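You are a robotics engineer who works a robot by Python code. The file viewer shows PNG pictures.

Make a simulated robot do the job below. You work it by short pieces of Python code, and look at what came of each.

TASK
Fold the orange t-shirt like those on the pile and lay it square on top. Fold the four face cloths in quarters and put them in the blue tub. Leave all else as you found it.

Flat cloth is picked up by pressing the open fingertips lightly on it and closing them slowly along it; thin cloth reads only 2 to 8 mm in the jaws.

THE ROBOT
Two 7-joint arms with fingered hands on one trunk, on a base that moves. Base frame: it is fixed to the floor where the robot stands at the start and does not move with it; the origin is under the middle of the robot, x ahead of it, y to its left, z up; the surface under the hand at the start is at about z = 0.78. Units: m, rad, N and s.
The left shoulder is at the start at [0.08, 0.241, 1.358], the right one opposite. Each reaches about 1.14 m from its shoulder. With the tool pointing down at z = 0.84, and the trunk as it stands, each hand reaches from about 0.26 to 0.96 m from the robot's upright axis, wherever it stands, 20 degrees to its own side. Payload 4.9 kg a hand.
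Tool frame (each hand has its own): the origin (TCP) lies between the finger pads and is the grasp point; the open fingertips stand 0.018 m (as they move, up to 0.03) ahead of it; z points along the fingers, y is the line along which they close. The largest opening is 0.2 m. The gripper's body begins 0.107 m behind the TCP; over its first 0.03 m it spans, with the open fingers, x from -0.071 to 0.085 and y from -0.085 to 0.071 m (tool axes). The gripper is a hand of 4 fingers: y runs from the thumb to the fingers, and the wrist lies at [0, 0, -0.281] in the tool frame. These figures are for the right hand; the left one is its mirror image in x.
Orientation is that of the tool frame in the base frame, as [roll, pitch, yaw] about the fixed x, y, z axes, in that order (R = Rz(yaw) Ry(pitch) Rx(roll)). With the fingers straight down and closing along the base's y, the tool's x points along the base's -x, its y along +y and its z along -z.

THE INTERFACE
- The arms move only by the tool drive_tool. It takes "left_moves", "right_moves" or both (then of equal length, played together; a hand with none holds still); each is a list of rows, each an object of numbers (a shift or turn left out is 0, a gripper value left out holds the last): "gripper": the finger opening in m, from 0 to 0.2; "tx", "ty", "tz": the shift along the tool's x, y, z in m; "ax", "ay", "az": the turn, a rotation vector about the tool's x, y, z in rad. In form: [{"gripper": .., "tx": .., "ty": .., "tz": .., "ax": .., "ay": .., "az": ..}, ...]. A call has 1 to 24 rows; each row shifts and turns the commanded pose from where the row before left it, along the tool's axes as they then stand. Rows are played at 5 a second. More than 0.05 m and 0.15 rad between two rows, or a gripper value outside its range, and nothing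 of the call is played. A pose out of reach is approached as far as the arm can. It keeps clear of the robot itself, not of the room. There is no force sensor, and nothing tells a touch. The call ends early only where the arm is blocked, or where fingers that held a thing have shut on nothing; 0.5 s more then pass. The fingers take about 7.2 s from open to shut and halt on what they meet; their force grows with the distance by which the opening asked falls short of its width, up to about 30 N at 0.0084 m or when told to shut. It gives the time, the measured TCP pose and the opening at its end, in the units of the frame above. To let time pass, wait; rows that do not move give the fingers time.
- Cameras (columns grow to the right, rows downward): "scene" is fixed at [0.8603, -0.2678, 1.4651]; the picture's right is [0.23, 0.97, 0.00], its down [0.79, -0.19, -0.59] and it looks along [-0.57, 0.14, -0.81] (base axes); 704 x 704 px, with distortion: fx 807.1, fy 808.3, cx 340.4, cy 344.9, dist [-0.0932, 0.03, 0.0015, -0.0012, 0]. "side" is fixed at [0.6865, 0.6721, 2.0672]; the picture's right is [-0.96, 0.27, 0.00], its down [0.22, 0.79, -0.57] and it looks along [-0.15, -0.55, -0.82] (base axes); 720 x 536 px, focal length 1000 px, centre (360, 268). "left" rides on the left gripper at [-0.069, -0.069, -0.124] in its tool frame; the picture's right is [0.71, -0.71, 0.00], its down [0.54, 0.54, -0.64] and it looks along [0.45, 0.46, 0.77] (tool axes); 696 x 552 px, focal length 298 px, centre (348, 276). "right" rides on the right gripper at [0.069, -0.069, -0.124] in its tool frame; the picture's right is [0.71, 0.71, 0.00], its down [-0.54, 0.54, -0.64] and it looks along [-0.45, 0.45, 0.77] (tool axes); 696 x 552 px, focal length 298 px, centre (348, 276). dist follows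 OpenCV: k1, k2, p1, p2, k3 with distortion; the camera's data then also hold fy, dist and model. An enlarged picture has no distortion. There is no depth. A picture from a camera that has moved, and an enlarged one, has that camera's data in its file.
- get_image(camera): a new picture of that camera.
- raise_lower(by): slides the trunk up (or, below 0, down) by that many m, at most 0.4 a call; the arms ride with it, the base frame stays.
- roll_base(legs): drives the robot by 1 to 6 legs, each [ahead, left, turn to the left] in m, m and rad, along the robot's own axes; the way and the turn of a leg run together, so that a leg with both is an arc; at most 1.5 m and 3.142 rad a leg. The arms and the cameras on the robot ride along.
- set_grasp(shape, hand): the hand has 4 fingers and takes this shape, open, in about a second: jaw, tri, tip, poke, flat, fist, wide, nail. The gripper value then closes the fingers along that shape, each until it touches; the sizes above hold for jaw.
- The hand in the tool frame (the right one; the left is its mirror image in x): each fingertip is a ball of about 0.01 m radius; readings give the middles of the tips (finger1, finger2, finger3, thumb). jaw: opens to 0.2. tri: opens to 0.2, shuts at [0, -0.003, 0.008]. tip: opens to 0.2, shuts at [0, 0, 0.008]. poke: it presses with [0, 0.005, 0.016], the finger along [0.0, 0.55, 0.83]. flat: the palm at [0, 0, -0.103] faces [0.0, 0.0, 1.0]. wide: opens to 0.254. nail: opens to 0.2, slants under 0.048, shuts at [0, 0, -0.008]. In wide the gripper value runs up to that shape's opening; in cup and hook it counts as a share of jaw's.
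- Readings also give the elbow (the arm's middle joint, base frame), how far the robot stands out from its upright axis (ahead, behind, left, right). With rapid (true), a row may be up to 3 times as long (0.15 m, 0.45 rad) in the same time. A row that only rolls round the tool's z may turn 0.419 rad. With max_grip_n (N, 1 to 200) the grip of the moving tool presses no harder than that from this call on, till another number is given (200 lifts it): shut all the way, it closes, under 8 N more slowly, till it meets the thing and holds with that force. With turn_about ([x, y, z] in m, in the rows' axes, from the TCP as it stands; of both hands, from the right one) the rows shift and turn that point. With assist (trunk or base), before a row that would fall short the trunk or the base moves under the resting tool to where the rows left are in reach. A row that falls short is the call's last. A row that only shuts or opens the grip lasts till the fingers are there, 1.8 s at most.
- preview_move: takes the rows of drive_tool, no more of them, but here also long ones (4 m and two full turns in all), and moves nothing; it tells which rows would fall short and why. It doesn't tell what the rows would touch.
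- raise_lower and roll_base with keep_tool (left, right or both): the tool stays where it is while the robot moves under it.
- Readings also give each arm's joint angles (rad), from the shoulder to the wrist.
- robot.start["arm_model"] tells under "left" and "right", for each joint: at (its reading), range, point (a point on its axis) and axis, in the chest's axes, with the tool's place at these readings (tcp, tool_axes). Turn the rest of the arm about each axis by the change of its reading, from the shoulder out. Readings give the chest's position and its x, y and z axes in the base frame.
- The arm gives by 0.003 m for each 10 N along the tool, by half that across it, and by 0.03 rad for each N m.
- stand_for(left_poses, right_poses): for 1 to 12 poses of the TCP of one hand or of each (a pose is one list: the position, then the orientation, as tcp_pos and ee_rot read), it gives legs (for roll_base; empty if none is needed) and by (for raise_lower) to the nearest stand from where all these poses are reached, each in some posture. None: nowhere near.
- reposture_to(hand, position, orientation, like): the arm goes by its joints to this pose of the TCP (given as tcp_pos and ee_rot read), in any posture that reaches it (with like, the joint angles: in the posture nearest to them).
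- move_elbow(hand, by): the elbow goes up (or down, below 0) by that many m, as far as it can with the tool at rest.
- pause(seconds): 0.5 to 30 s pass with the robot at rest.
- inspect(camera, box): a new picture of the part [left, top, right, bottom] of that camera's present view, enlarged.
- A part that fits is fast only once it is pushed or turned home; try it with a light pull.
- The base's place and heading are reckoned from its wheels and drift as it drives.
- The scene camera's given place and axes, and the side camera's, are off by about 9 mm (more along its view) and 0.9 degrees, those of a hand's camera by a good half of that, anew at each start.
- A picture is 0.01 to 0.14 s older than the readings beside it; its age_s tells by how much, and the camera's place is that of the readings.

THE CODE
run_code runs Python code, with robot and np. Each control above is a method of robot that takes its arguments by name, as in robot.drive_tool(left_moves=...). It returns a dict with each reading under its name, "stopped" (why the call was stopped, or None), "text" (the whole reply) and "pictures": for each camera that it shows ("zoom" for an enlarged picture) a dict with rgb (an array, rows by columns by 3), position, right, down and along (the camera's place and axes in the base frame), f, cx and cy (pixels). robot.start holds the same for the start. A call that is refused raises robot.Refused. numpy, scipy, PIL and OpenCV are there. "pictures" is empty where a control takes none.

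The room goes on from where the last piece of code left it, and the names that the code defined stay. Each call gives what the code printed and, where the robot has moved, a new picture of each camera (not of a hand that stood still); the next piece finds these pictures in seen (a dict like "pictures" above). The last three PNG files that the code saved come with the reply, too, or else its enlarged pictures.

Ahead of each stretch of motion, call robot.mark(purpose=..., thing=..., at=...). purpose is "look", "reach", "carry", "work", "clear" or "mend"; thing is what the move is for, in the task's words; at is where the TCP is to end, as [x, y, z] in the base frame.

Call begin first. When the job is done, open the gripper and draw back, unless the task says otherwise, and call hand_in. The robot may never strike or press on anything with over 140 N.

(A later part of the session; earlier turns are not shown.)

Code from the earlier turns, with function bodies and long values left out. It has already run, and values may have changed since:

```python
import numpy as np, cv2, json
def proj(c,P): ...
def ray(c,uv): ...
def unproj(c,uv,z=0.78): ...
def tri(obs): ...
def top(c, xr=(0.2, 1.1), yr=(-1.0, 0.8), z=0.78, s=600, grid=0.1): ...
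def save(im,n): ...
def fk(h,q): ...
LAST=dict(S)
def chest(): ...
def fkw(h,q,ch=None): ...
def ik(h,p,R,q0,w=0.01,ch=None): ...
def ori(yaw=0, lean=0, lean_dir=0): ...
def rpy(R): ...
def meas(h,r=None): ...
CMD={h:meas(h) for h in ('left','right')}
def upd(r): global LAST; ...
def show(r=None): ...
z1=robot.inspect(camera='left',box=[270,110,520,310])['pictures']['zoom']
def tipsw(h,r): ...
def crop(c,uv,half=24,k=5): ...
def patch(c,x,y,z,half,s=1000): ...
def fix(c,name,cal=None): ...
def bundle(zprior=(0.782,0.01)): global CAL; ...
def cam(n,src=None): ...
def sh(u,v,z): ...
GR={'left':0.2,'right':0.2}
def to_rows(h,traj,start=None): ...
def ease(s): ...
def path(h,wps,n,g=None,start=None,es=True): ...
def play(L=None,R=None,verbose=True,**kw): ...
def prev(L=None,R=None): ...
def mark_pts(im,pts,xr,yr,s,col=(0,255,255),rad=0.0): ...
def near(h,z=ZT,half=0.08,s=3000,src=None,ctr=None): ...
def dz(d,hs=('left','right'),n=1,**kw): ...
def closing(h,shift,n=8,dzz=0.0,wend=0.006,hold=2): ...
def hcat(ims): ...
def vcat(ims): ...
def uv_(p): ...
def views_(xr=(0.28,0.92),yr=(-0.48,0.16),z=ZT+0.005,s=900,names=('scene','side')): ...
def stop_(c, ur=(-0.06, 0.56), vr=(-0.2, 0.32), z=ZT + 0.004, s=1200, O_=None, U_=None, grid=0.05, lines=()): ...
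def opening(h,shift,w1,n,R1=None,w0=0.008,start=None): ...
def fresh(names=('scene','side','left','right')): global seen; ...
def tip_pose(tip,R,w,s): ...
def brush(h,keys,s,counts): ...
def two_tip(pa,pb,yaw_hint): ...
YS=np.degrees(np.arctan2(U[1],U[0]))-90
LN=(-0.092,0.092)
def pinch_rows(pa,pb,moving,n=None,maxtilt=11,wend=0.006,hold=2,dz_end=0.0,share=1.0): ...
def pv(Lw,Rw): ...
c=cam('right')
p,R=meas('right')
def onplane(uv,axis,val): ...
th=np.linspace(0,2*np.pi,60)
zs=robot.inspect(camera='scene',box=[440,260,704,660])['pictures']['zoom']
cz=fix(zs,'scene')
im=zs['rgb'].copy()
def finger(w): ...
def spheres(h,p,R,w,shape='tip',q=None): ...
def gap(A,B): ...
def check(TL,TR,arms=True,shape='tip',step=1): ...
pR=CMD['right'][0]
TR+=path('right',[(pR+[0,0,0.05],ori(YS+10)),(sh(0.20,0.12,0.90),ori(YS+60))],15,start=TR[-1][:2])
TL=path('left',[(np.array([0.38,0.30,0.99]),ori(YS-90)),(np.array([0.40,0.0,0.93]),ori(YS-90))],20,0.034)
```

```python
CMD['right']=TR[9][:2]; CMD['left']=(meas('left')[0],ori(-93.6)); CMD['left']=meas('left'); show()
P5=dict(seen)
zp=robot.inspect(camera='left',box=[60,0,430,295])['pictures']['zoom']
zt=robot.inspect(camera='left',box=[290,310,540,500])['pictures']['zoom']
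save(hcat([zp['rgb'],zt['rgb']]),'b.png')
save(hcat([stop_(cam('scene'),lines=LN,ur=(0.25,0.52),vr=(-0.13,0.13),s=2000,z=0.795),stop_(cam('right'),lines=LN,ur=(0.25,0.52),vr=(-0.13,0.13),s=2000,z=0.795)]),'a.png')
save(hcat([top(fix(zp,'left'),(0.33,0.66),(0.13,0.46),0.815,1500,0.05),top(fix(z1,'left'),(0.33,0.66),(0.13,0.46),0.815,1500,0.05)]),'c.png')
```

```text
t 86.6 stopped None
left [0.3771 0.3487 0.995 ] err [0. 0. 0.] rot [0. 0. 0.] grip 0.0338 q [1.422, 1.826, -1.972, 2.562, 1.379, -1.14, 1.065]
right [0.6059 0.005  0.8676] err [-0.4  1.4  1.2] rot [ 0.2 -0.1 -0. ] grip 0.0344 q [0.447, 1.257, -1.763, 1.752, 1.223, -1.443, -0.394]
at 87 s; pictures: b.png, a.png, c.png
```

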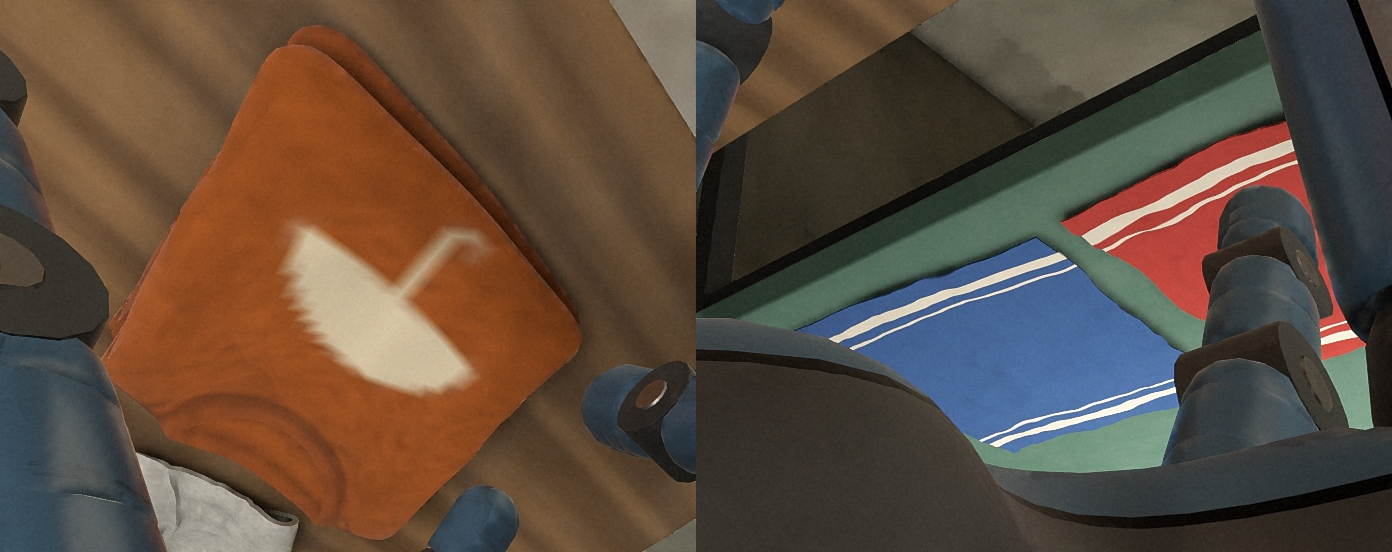

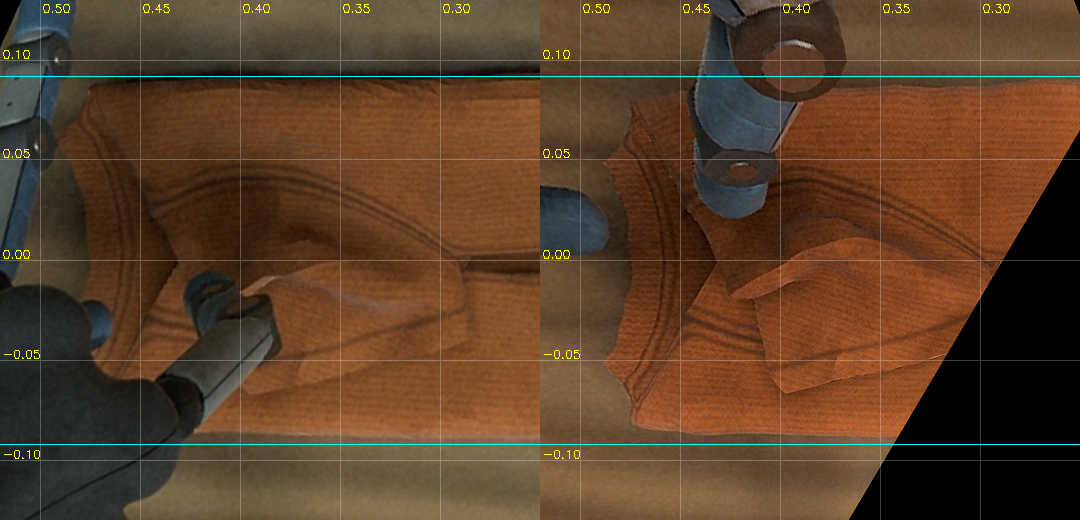

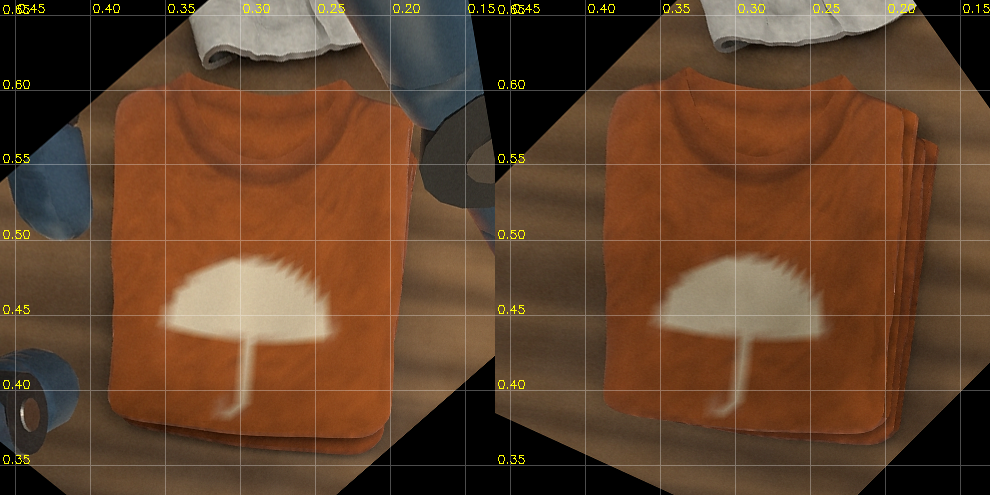

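```python
Rs=ori(YS)
W=[(sh(0.372,-0.034,0.83),Rs),(sh(0.369,-0.038,0.8085),Rs)]
TR=path('right',W,8); TR+=path('right',[(sh(0.366,-0.060,0.8075),Rs)],5,start=TR[-1][:2],es=False)
TR+=path('right',[(sh(0.364,-0.062,0.825),Rs),(sh(0.30,0.02,0.88),ori(YS+25))],8,start=TR[-1][:2])
TL=path('left',[(np.array([0.42,0.24,0.96]),ori(YS-90))],21)
check(TL,TR,step=2)
robot.mark(purpose='mend',thing='orange t-shirt',at=sh(0.366,-0.060,0.8075).tolist())
r=play(TL,TR)
fresh()
save(hcat([stop_(cam('scene'),lines=LN,vr=(-0.15,0.15)),stop_(cam('right'),lines=LN,vr=(-0.15,0.15))]),'a.png')
```

```text
gaps mm [227, 221, 213, 203, 188, 169, 150, 136, 147, 180, 213] q {'left': array([ 1.066 ,  1.6796, -1.9919,  2.4783,  1.2983, -1.2305,  1.3738]), 'right': array([ 0.6873,  1.327 , -1.8207,  1.8486,  1.2647, -1.4034, -0.7267])}
t 91.2 stopped None
left [0.4207 0.2396 0.9599] err [ 0.7 -0.4 -0.1] rot [-0.1 -0.  -0.2] grip 0.0338 q [1.079, 1.672, -1.993, 2.482, 1.29, -1.232, 1.365]
right [ 0.6156 -0.1135  0.8806] err [-0.5  1.   0.6] rot [0.  0.4 0.1] grip 0.0344 q [0.679, 1.337, -1.827, 1.85, 1.278, -1.398, -0.719]
left tips [[-0.1432, 0.0005, -0.0105], [0.0004, 0.0259, 0.0085], [0.1457, 0.0004, -0.0137], [0.0005, -0.0271, 0.0077]]
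right tips [[0.1463, 0.0, -0.012], [0.0, 0.0274, 0.0076], [-0.146, -0.0005, -0.0114], [0.0001, -0.0265, 0.0091]]
at 91 s; pictures: scene, right, left, side, a.png
```

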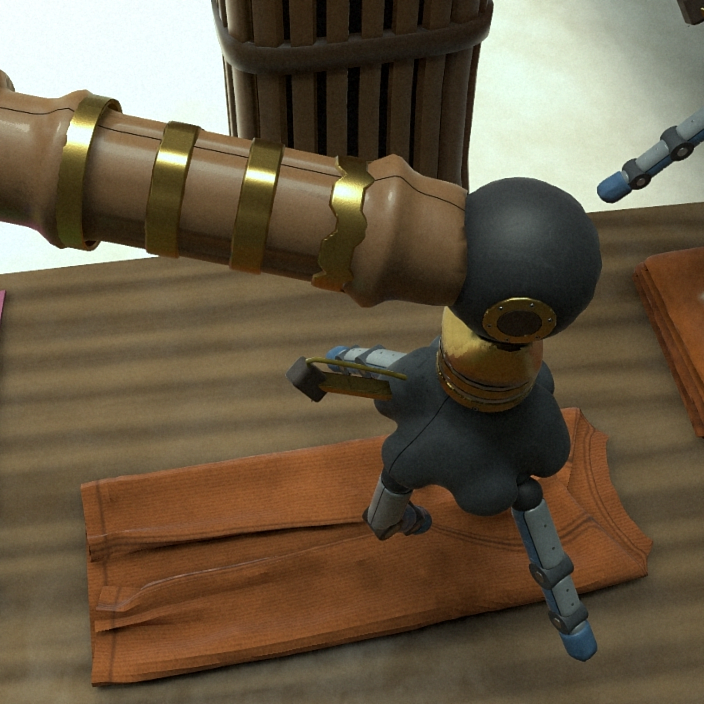

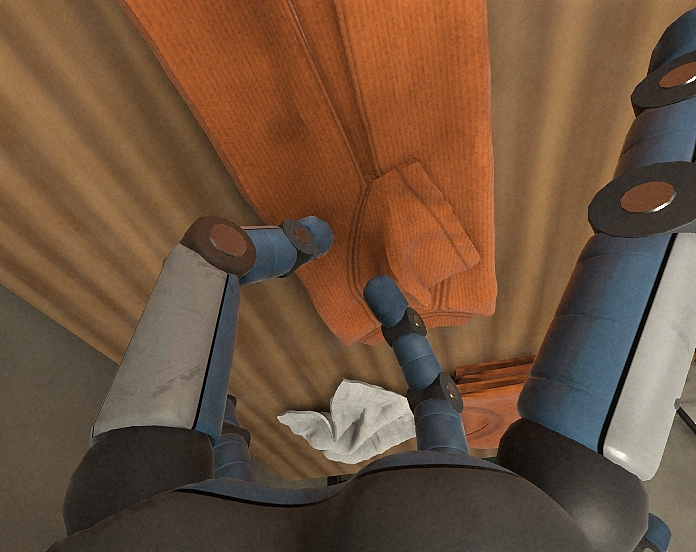

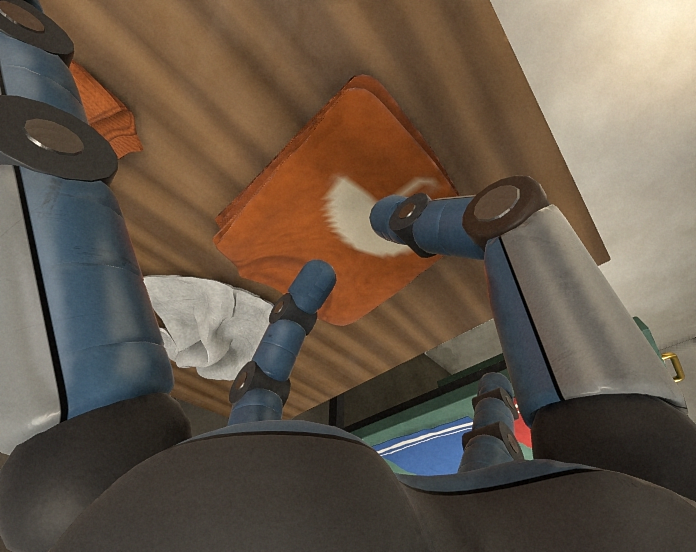

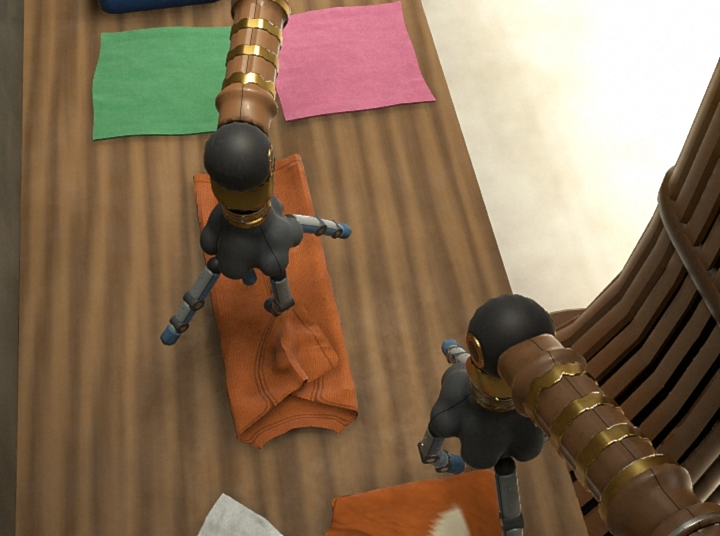

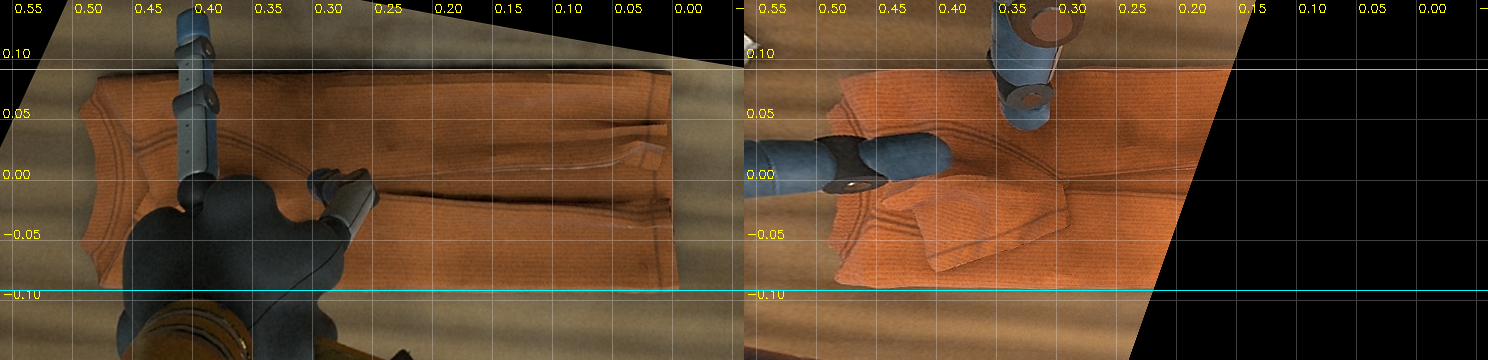

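```python
La,Lb=sh(0.010,-0.100,0.7880),sh(0.026,-0.046,0.7925)
Ra,Rb=sh(0.029,0.099,0.7880),sh(0.013,0.045,0.7940)
pL,RL,wL=two_tip(La,Lb,0); pR,RR,wR=two_tip(Ra,Rb,0); print(pL,wL,pR,wR)
TL=path('left',[(np.array([0.43,-0.02,0.91]),ori(YS-90)),(pL+[-0.03,0.06,0.06],RL),(pL+[0,0,0.022],RL)],24,wL)
TR=path('right',[(sh(0.08,0.12,0.88),ori(YS+70)),(pR+[0.01,0,0.05],RR),(pR+[0,0,0.022],RR)],20,wR); TR+=[TR[-1]]*4
check(TL,TR)
CL=pinch_rows(La,Lb,'a',n=8,share=0.85); CR=pinch_rows(Ra,Rb,'a',n=8,share=0.85)
check(TL[-1:]+CL,TR[-1:]+CR)
r=prev(TL,TR)
```

```text
[ 0.505  -0.3903  0.7982] 0.03649999999999995 [ 0.6513 -0.396   0.799 ] 0.03663920903402525
gaps mm [220, 227, 235, 243, 250, 255, 258, 258, 254, 245, 229, 210, 188, 166, 144, 123, 105, 92, 82, 68, 54, 41, 29, 18] q {'left': array([-0.5139,  1.2699, -1.712 ,  0.9808,  1.3099, -1.3086,  1.7888]), 'right': array([ 0.9865,  1.4006, -1.9744,  1.5591,  1.437 , -1.2671, -2.739 ])}
gaps mm [18, 18, 19, 19, 20, 22, 23, 24, 25, 25, 25] q {'left': array([-0.5575,  1.3106, -1.8662,  0.958 ,  1.3374, -1.2281,  1.8549]), 'right': array([ 0.9456,  1.3616, -1.9834,  1.4773,  1.4592, -1.3255, -2.7761])}
every row is in reach
left fingertips at the last pose, as now bent (base frame): [[0.536, -0.53, 0.83], [0.531, -0.385, 0.814], [0.472, -0.248, 0.832], [0.479, -0.396, 0.809]]
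right fingertips at the last pose, as now bent (base frame): [[0.684, -0.537, 0.835], [0.624, -0.401, 0.817], [0.619, -0.254, 0.834], [0.676, -0.389, 0.811]]
at 91 s; pictures: scene, side
```

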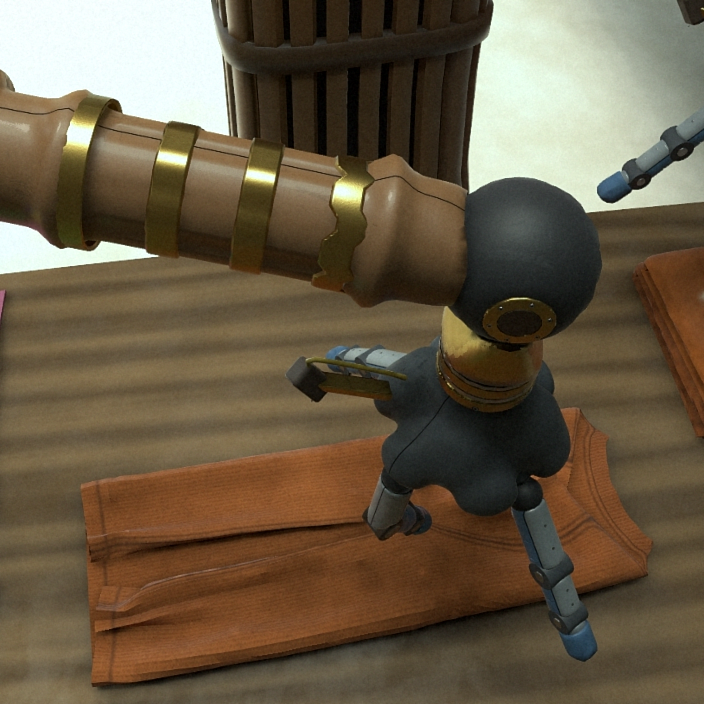

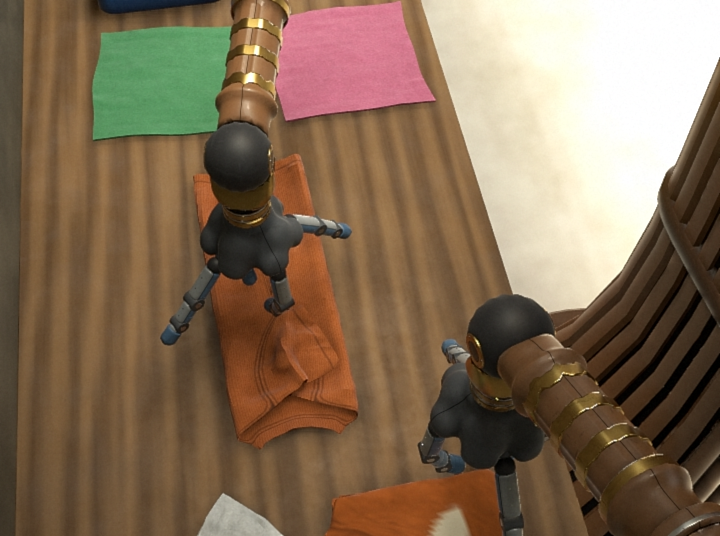

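```python
robot.mark(purpose='reach',thing='orange t-shirt',at=pL.tolist())
r=play(TL,TR)
def nowgap(shape='tip'):
    A=spheres('left',*meas('left'),max(GR['left'],0.004),shape,np.array(LAST['left_joint angles'])); B=spheres('right',*meas('right'),max(GR['right'],0.004),shape,np.array(LAST['right_joint angles']))
    print('gap',gap(A,B),'arms',gap(A[A[:,2]>0.98],B[B[:,2]>0.98]))
nowgap(); fresh(('left','right'))
def aim(h,ur,vr,z=0.787,s=2500,pts=None,**kw):
    im=stop_(cam(h),ur=ur,vr=vr,s=s,z=z,**kw)
    for t in (pts if pts is not None else np.vstack([tipsw(k,LAST) for k in ('left','right')])):
        u_,v_=uv_(t); cv2.circle(im,(int((ur[1]-u_)*s),int((vr[1]-v_)*s)),int(0.01*s),(0,255,255),1)
    return im
save(hcat([aim('left',(-0.05,0.12),(-0.13,0.13)),aim('right',(-0.05,0.12),(-0.13,0.13))]),'a.png')
```

```text
t 97.1 stopped None
left [ 0.505  -0.3905  0.819 ] err [ 0.  -0.2 -1.2] rot [-0.1 -0.2 -0.1] grip 0.0363 q [-0.501, 1.265, -1.705, 1.007, 1.288, -1.314, 1.803]
right [ 0.6505 -0.3951  0.8218] err [-0.8  0.9  0.8] rot [ 0.1  0.1 -0.1] grip 0.0363 q [0.988, 1.401, -1.97, 1.574, 1.433, -1.274, -2.724]
left tips [[-0.1432, 0.0005, -0.0105], [0.0009, 0.0278, 0.0088], [0.1457, 0.0004, -0.0137], [-0.0003, -0.0274, 0.0082]]
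right tips [[0.1463, 0.0, -0.012], [0.0007, 0.0276, 0.0077], [-0.146, -0.0005, -0.0114], [0.0004, -0.0284, 0.0082]]
gap (np.float64(0.01638322099242351), np.float64(0.8710728916800823)) arms (np.float64(0.0269322521637662), np.float64(1.0990182352199196))
at 97 s; pictures: scene, right, left, side, a.png
```

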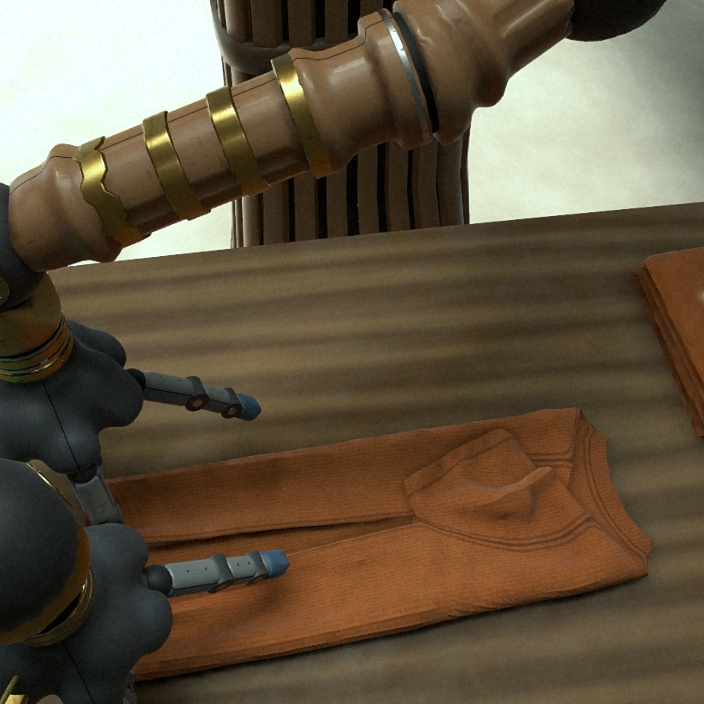

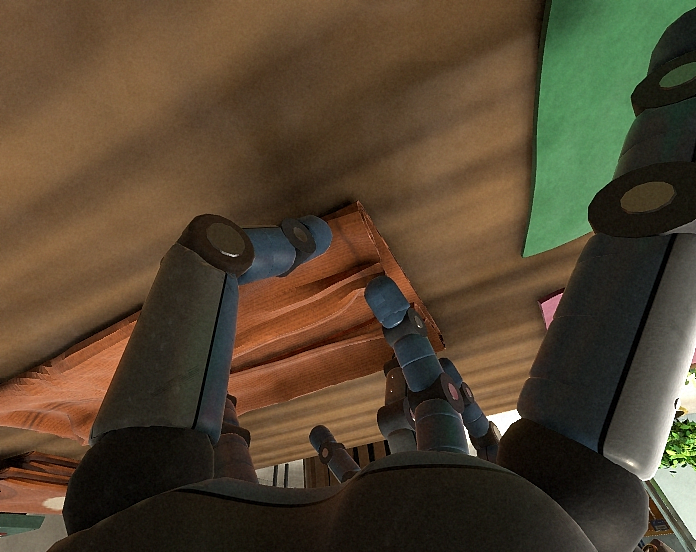

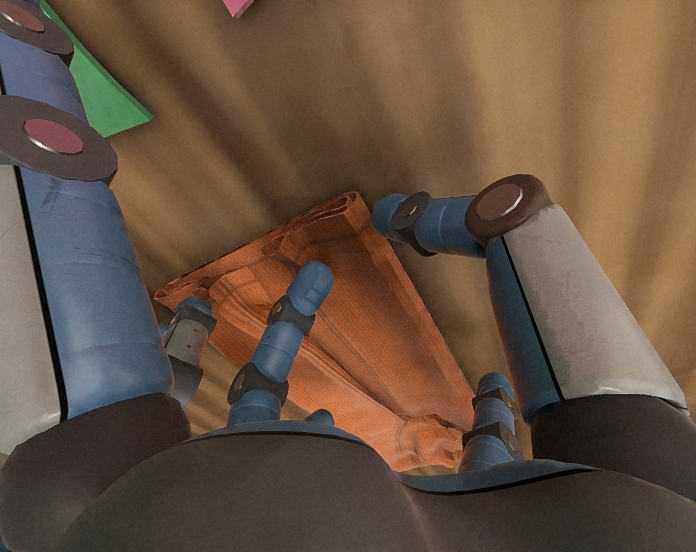

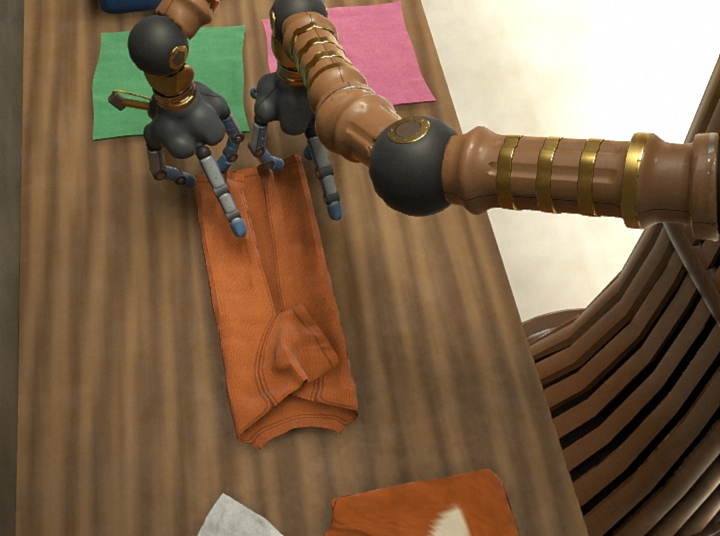

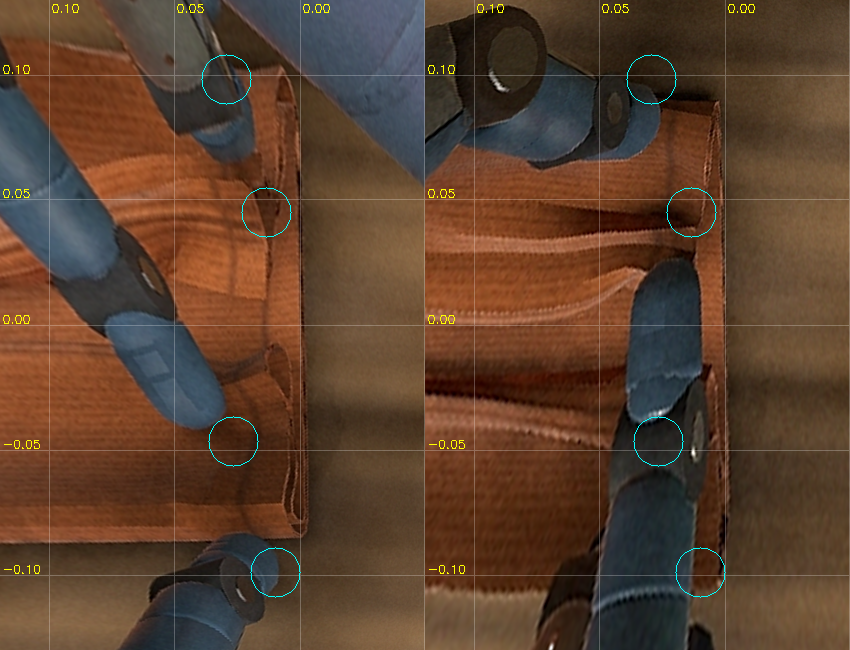

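```python
La,Lb=sh(0.015,-0.098,0.7880),sh(0.031,-0.044,0.7925)
Ra,Rb=sh(0.035,0.100,0.7880),sh(0.019,0.046,0.7935)
pL,RL,wL=two_tip(La,Lb,0); pR,RR,wR=two_tip(Ra,Rb,0)
robot.mark(purpose='reach',thing='orange t-shirt',at=pL.tolist())
r=play(path('left',[(pL+[0,0,0.008],RL),(pL,RL)],5),path('right',[(pR+[0,0,0.008],RR),(pR,RR)],5))
CL=pinch_rows(La,Lb,'a',n=8,share=0.85); CR=pinch_rows(Ra,Rb,'a',n=8,share=0.85)
r=play(CL,CR); nowgap()
a_=robot.inspect(camera='left',box=[250,170,450,330]); b_=robot.inspect(camera='right',box=[250,170,450,330])
```

```text
t 98.6 stopped None
left [ 0.5063 -0.3861  0.8006] err [-1.  -0.7  2.4] rot [-0.   0.1 -0.2] grip 0.0372 q [-0.504, 1.237, -1.703, 0.979, 1.276, -1.295, 1.782]
right [ 0.6522 -0.3894  0.8016] err [-0.4  0.7  2.9] rot [-0.1 -0.  -0.1] grip 0.0372 q [0.972, 1.379, -1.993, 1.55, 1.41, -1.241, -2.717]
left tips [[-0.1432, 0.0005, -0.0105], [0.0009, 0.0278, 0.0088], [0.1457, 0.0004, -0.0137], [0.0003, -0.0269, 0.0072]]
right tips [[0.1463, 0.0, -0.012], [0.0007, 0.0276, 0.0077], [-0.146, -0.0005, -0.0114], [-0.0004, -0.0272, 0.0076]]
t 101.1 stopped None
left [ 0.5163 -0.3837  0.7984] err [-0.7 -0.5  0.3] rot [ 0.2  0.1 -0.2] grip 0.017 q [-0.518, 1.258, -1.761, 0.995, 1.225, -1.292, 1.847]
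right [ 0.642  -0.3913  0.7997] err [-0.9  1.1  1.4] rot [ 0.1 -0.1 -0.1] grip 0.017 q [0.934, 1.375, -1.995, 1.496, 1.468, -1.314, -2.749]
left tips [[-0.1151, 0.0, 0.0061], [-0.0002, 0.0072, 0.0024], [0.1161, -0.0002, 0.0069], [0.0, -0.0126, 0.005]]
right tips [[0.1146, 0.0002, 0.0059], [0.0003, 0.0077, 0.0023], [-0.1233, 0.0001, 0.003], [0.0001, -0.0118, 0.0052]]
gap (np.float64(0.021870636574631813), np.float64(0.852978467785631)) arms (np.float64(0.03845988401349916), np.float64(1.0752238877476457))
at 101 s; pictures: scene, right, left, side, 128_zoom.png, 129_zoom.png
```

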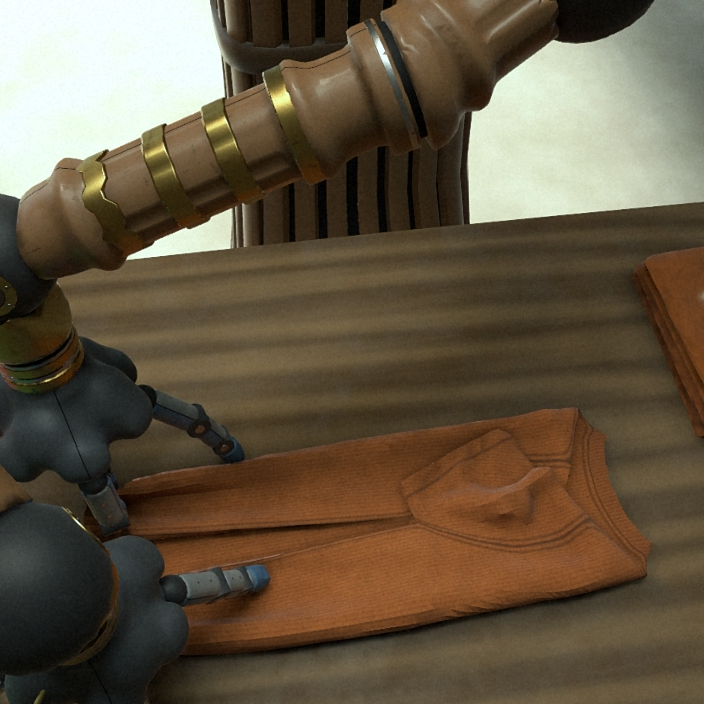

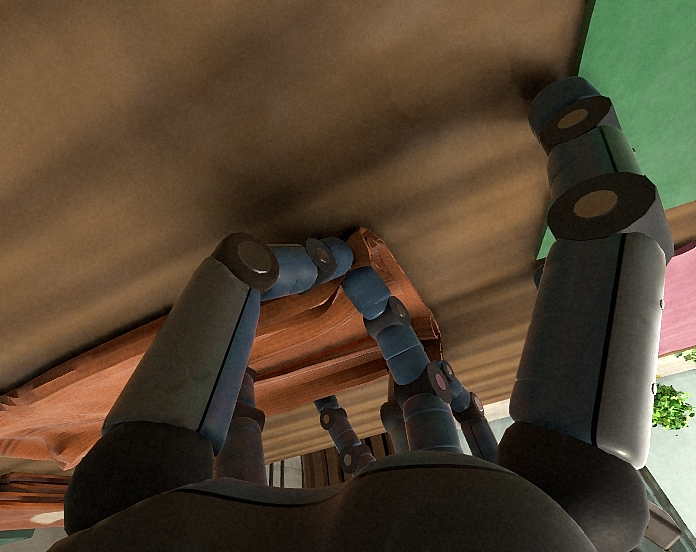

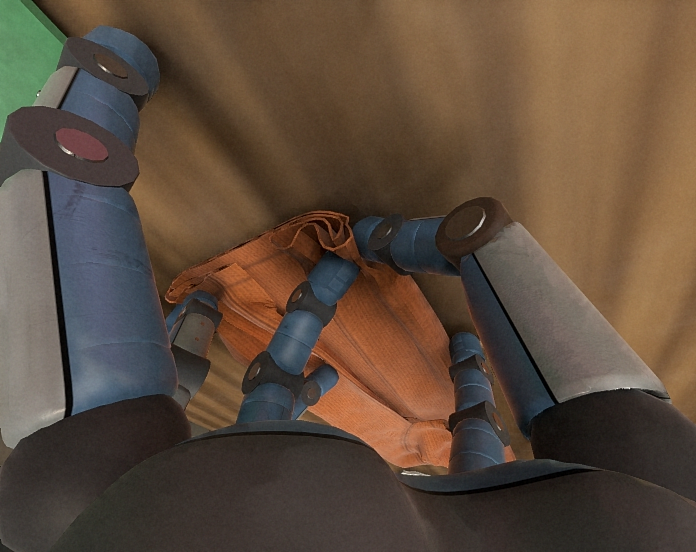

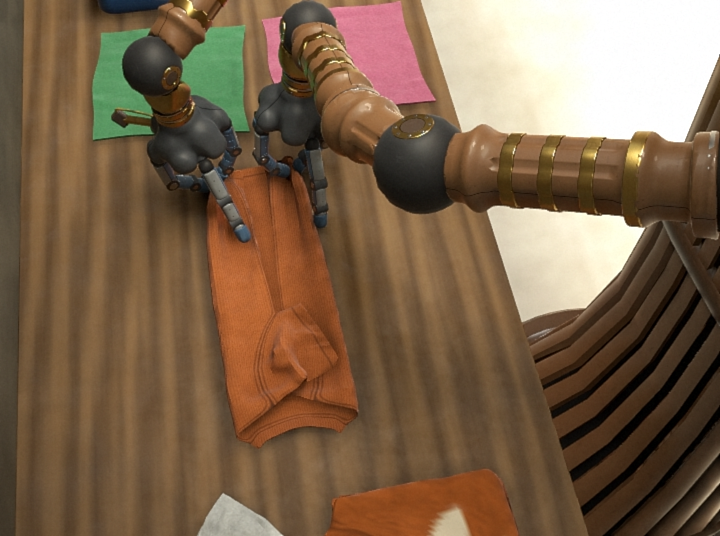

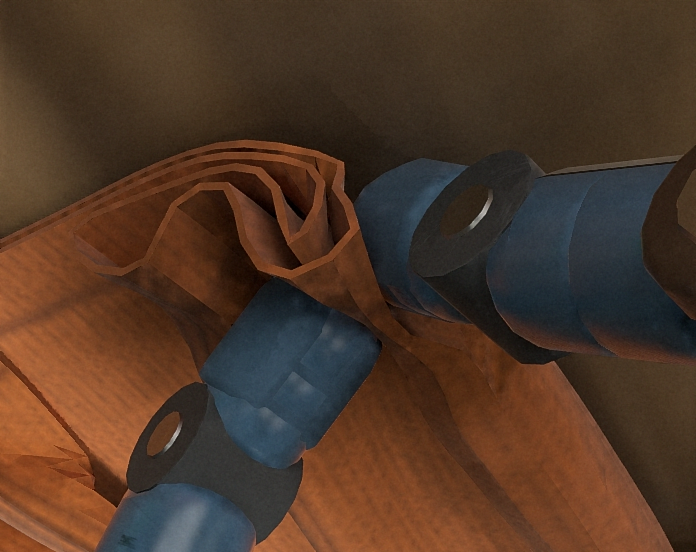

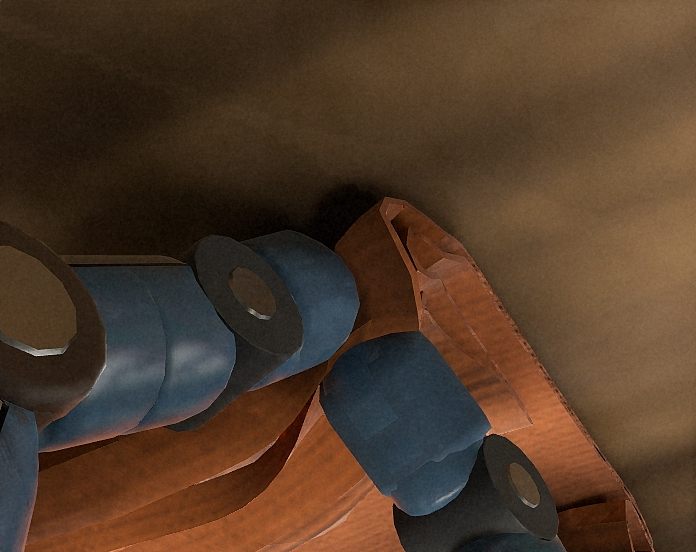

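```python
(uL,vL),(uR,vR)=uv_(CMD['left'][0]),uv_(CMD['right'][0]); print(uL,vL,uR,vR)
RL=CMD['left'][1]; RR=CMD['right'][1]
def arcw(du,v,R):
    W=[(sh(0.012+du,v*0.93,0.812),R),(sh(-0.003+du,v,0.832),R)]
    W+=[(sh(0.220-0.226*np.cos(t)+du,v,0.805+0.200*np.sin(t)),R) for t in np.radians([25,45,70,95,120,142,158])]
    return W
TL=path('left',arcw(0.002,-0.071,RL),24); TR=path('right',arcw(-0.002,0.071,RR),24)
check(TL,TR,step=2); prev(TL,TR)
robot.mark(purpose='work',thing='orange t-shirt',at=sh(0.435,-0.071,0.83).tolist())
r=play(TL,TR); nowgap()
fresh()
save(vcat([hcat([stop_(cam('scene'),lines=LN,vr=(-0.15,0.15)),stop_(cam('side'),lines=LN,vr=(-0.15,0.15))]),hcat([stop_(cam('left'),lines=LN,vr=(-0.15,0.15)),stop_(cam('right'),lines=LN,vr=(-0.15,0.15))])]),'a.png')
```

```text
0.02566045822280399 -0.062020953498036456 0.024371359195313025 0.06412833728418156
gaps mm [27, 38, 39, 39, 39, 39, 39, 39, 38, 38, 38, 38, 38] q {'left': array([ 0.4769,  1.4212, -1.9642,  2.0794,  1.0707, -1.3692,  1.9407]), 'right': array([ 0.2571,  1.4129, -1.8336,  1.336 ,  1.6237, -1.4043, -2.2871])}
every row is in reach
left fingertips at the last pose, as now bent (base frame): [[0.561, -0.09, 0.873], [0.542, 0.024, 0.879], [0.51, 0.135, 0.872], [0.524, 0.019, 0.872]]
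right fingertips at the last pose, as now bent (base frame): [[0.699, -0.102, 0.875], [0.666, 0.009, 0.88], [0.646, 0.13, 0.877], [0.685, 0.013, 0.873]]
t 106.5 stopped None
left [0.5342 0.0225 0.879 ] err [ 0.7  0.  -0.9] rot [ 0.2 -0.2 -0.2] grip 0.0167 q [0.476, 1.419, -1.965, 2.084, 1.061, -1.375, 1.944]
right [0.6743 0.0109 0.8812] err [-0.6  1.3  1.3] rot [ 0.1  0.2 -0.1] grip 0.017 q [0.258, 1.419, -1.838, 1.346, 1.632, -1.401, -2.279]
left tips [[-0.1151, 0.0, 0.0061], [-0.0002, 0.0072, 0.0024], [0.1161, -0.0002, 0.0069], [-0.0005, -0.0129, 0.0054]]
right tips [[0.1146, 0.0002, 0.0059], [0.0003, 0.0077, 0.0023], [-0.1233, 0.0001, 0.003], [0.0001, -0.0118, 0.0052]]
gap (np.float64(0.03666442790650838), np.float64(0.9338014873659171)) arms (np.float64(0.04598317273439491), np.float64(1.0080905956242088))
at 107 s; pictures: scene, right, left, side, a.png
```

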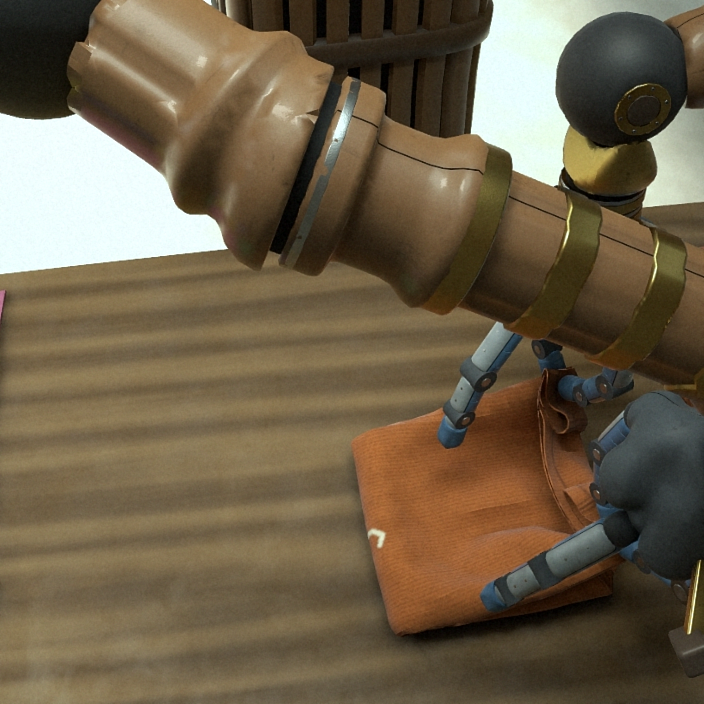

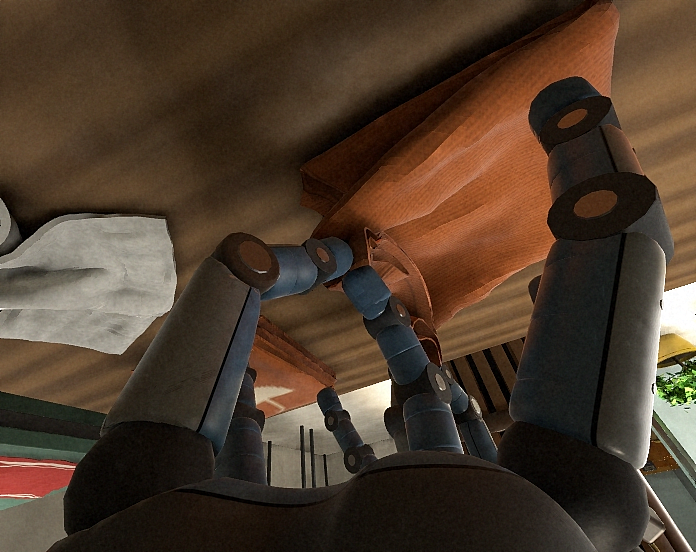

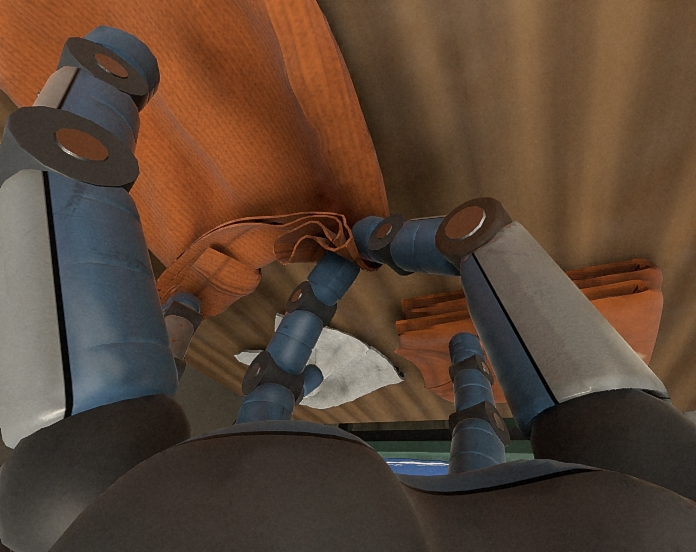

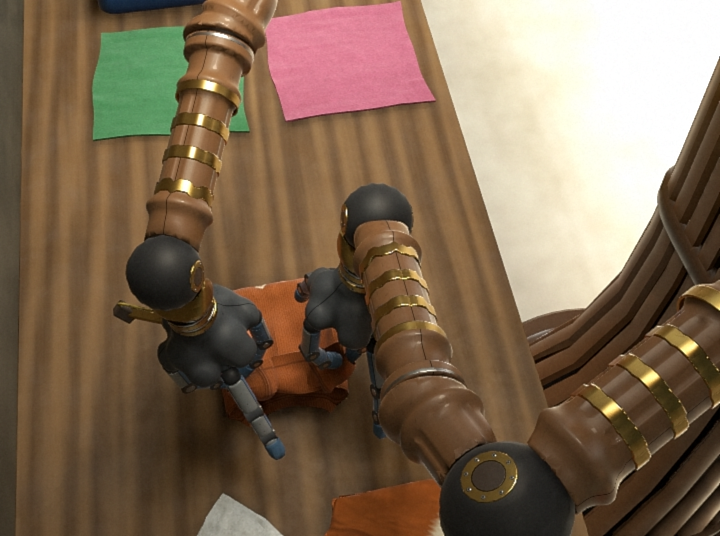

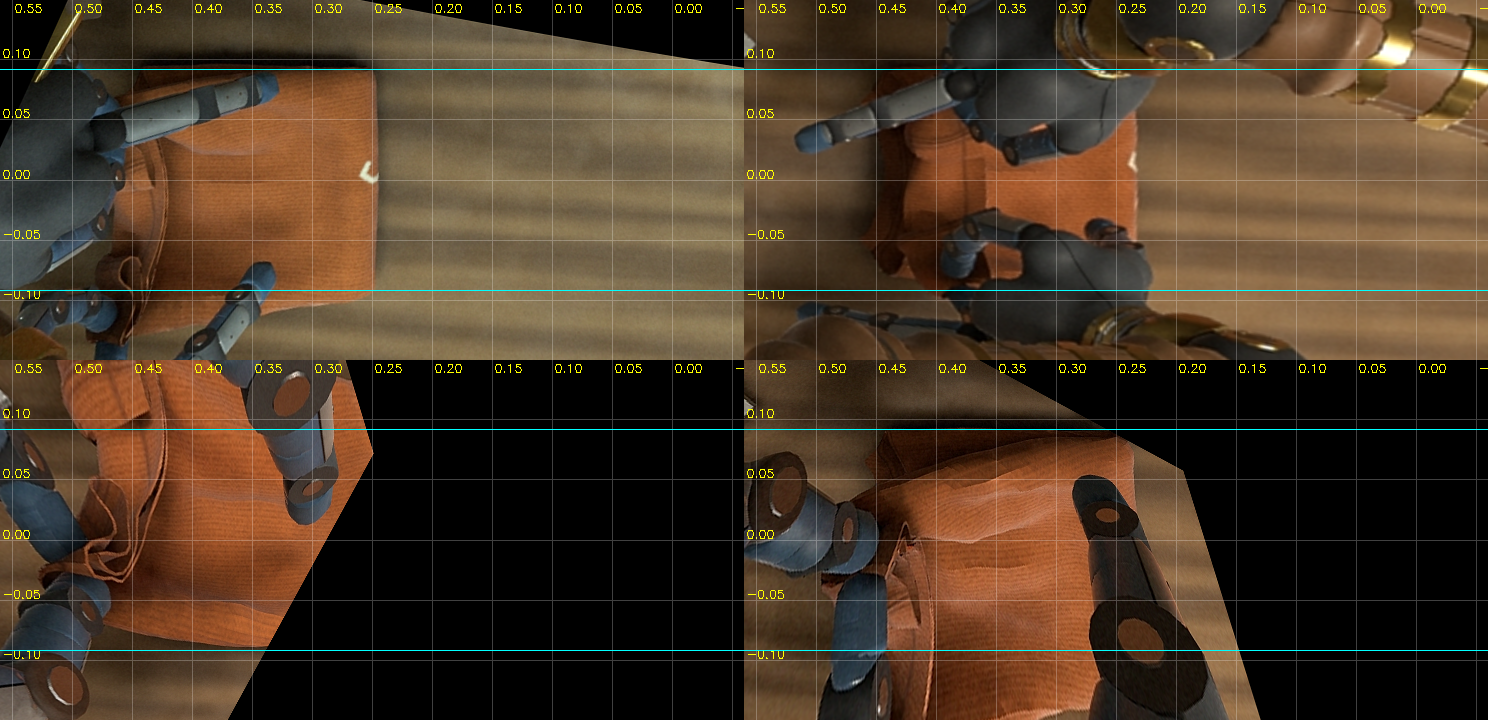

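```python
def ww(pts,du,v,R): return [(sh(u+du,v,z),R) for u,z in pts]
up=[(0.385,0.955),(0.31,1.005),(0.245,1.012),(0.225,0.998)]
TL=path('left',ww(up,0.002,-0.071,RL),11); TR=path('right',ww(up,-0.002,0.071,RR),11)
robot.mark(purpose='mend',thing='orange t-shirt',at=sh(0.227,-0.071,0.998).tolist())
r=play(TL,TR)
fresh(('scene','side'))
save(hcat([stop_(cam('scene'),lines=LN,vr=(-0.15,0.15)),stop_(cam('side'),lines=LN,vr=(-0.15,0.15))]),'a.png')
```

```text
t 110.2 stopped None
left [ 0.5207 -0.1821  0.9973] err [ 0.  -0.4 -0.7] rot [ 0.2 -0.3 -0.1] grip 0.0167 q [0.033, 1.511, -1.709, 1.836, 1.316, -1.538, 2.047]
right [ 0.6615 -0.1933  0.9985] err [-0.6  1.2  0.5] rot [ 0.2  0.3 -0.1] grip 0.017 q [0.688, 1.592, -1.775, 1.667, 1.707, -1.506, -2.405]
left tips [[-0.1151, 0.0, 0.0061], [-0.0002, 0.0072, 0.0024], [0.1161, -0.0002, 0.0069], [-0.0005, -0.0129, 0.0054]]
right tips [[0.1146, 0.0002, 0.0059], [0.0003, 0.0077, 0.0023], [-0.1233, 0.0001, 0.003], [0.0001, -0.0118, 0.0052]]
at 110 s; pictures: scene, right, left, side, a.png
```

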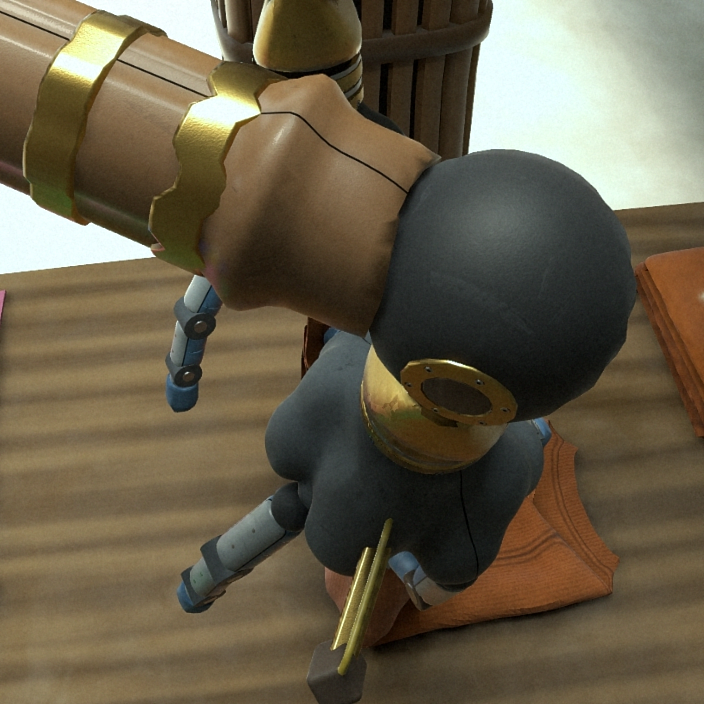

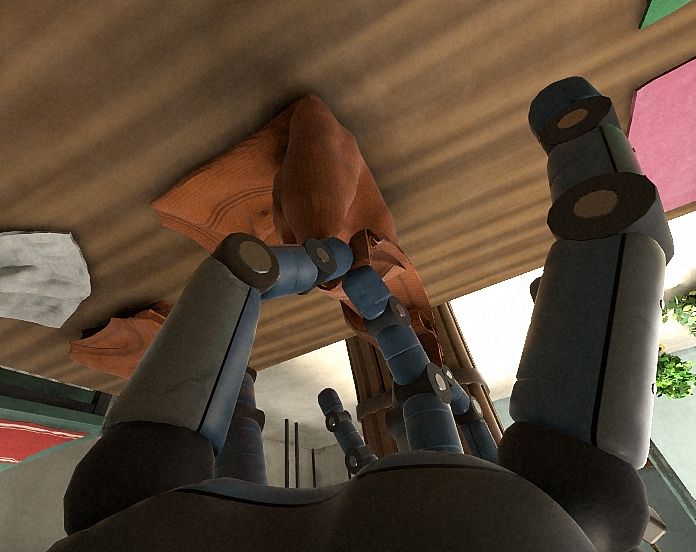

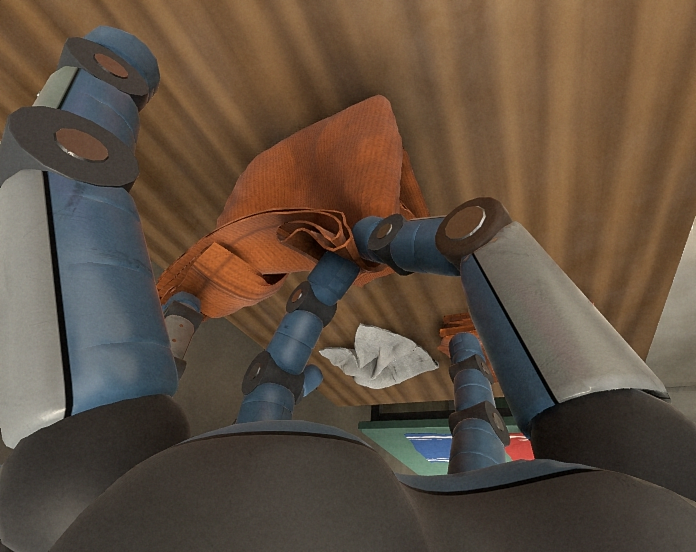

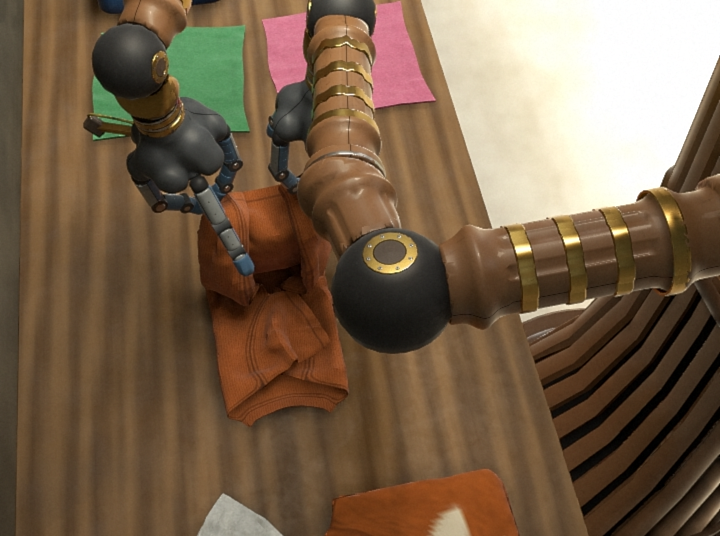

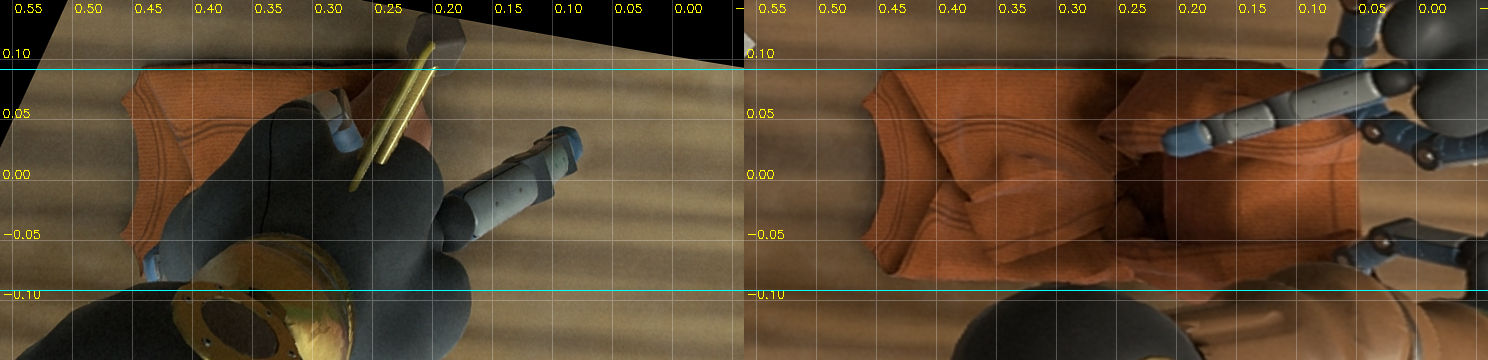

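```python
save(hcat([stop_(cam('left'),lines=LN,vr=(-0.15,0.15),ur=(0.1,0.5),s=1800),stop_(cam('right'),lines=LN,vr=(-0.15,0.15),ur=(0.1,0.5),s=1800)]),'a.png')
a_=robot.inspect(camera='left',box=[190,70,450,276])['pictures']['zoom']; b_=robot.inspect(camera='right',box=[170,70,430,276])['pictures']['zoom']
save(hcat([a_['rgb'],b_['rgb']]),'b.png')
save(robot.inspect(camera='side',box=[170,170,390,435])['pictures']['zoom']['rgb'],'c.png')
```

```text
at 110 s; pictures: a.png, b.png, c.png
```

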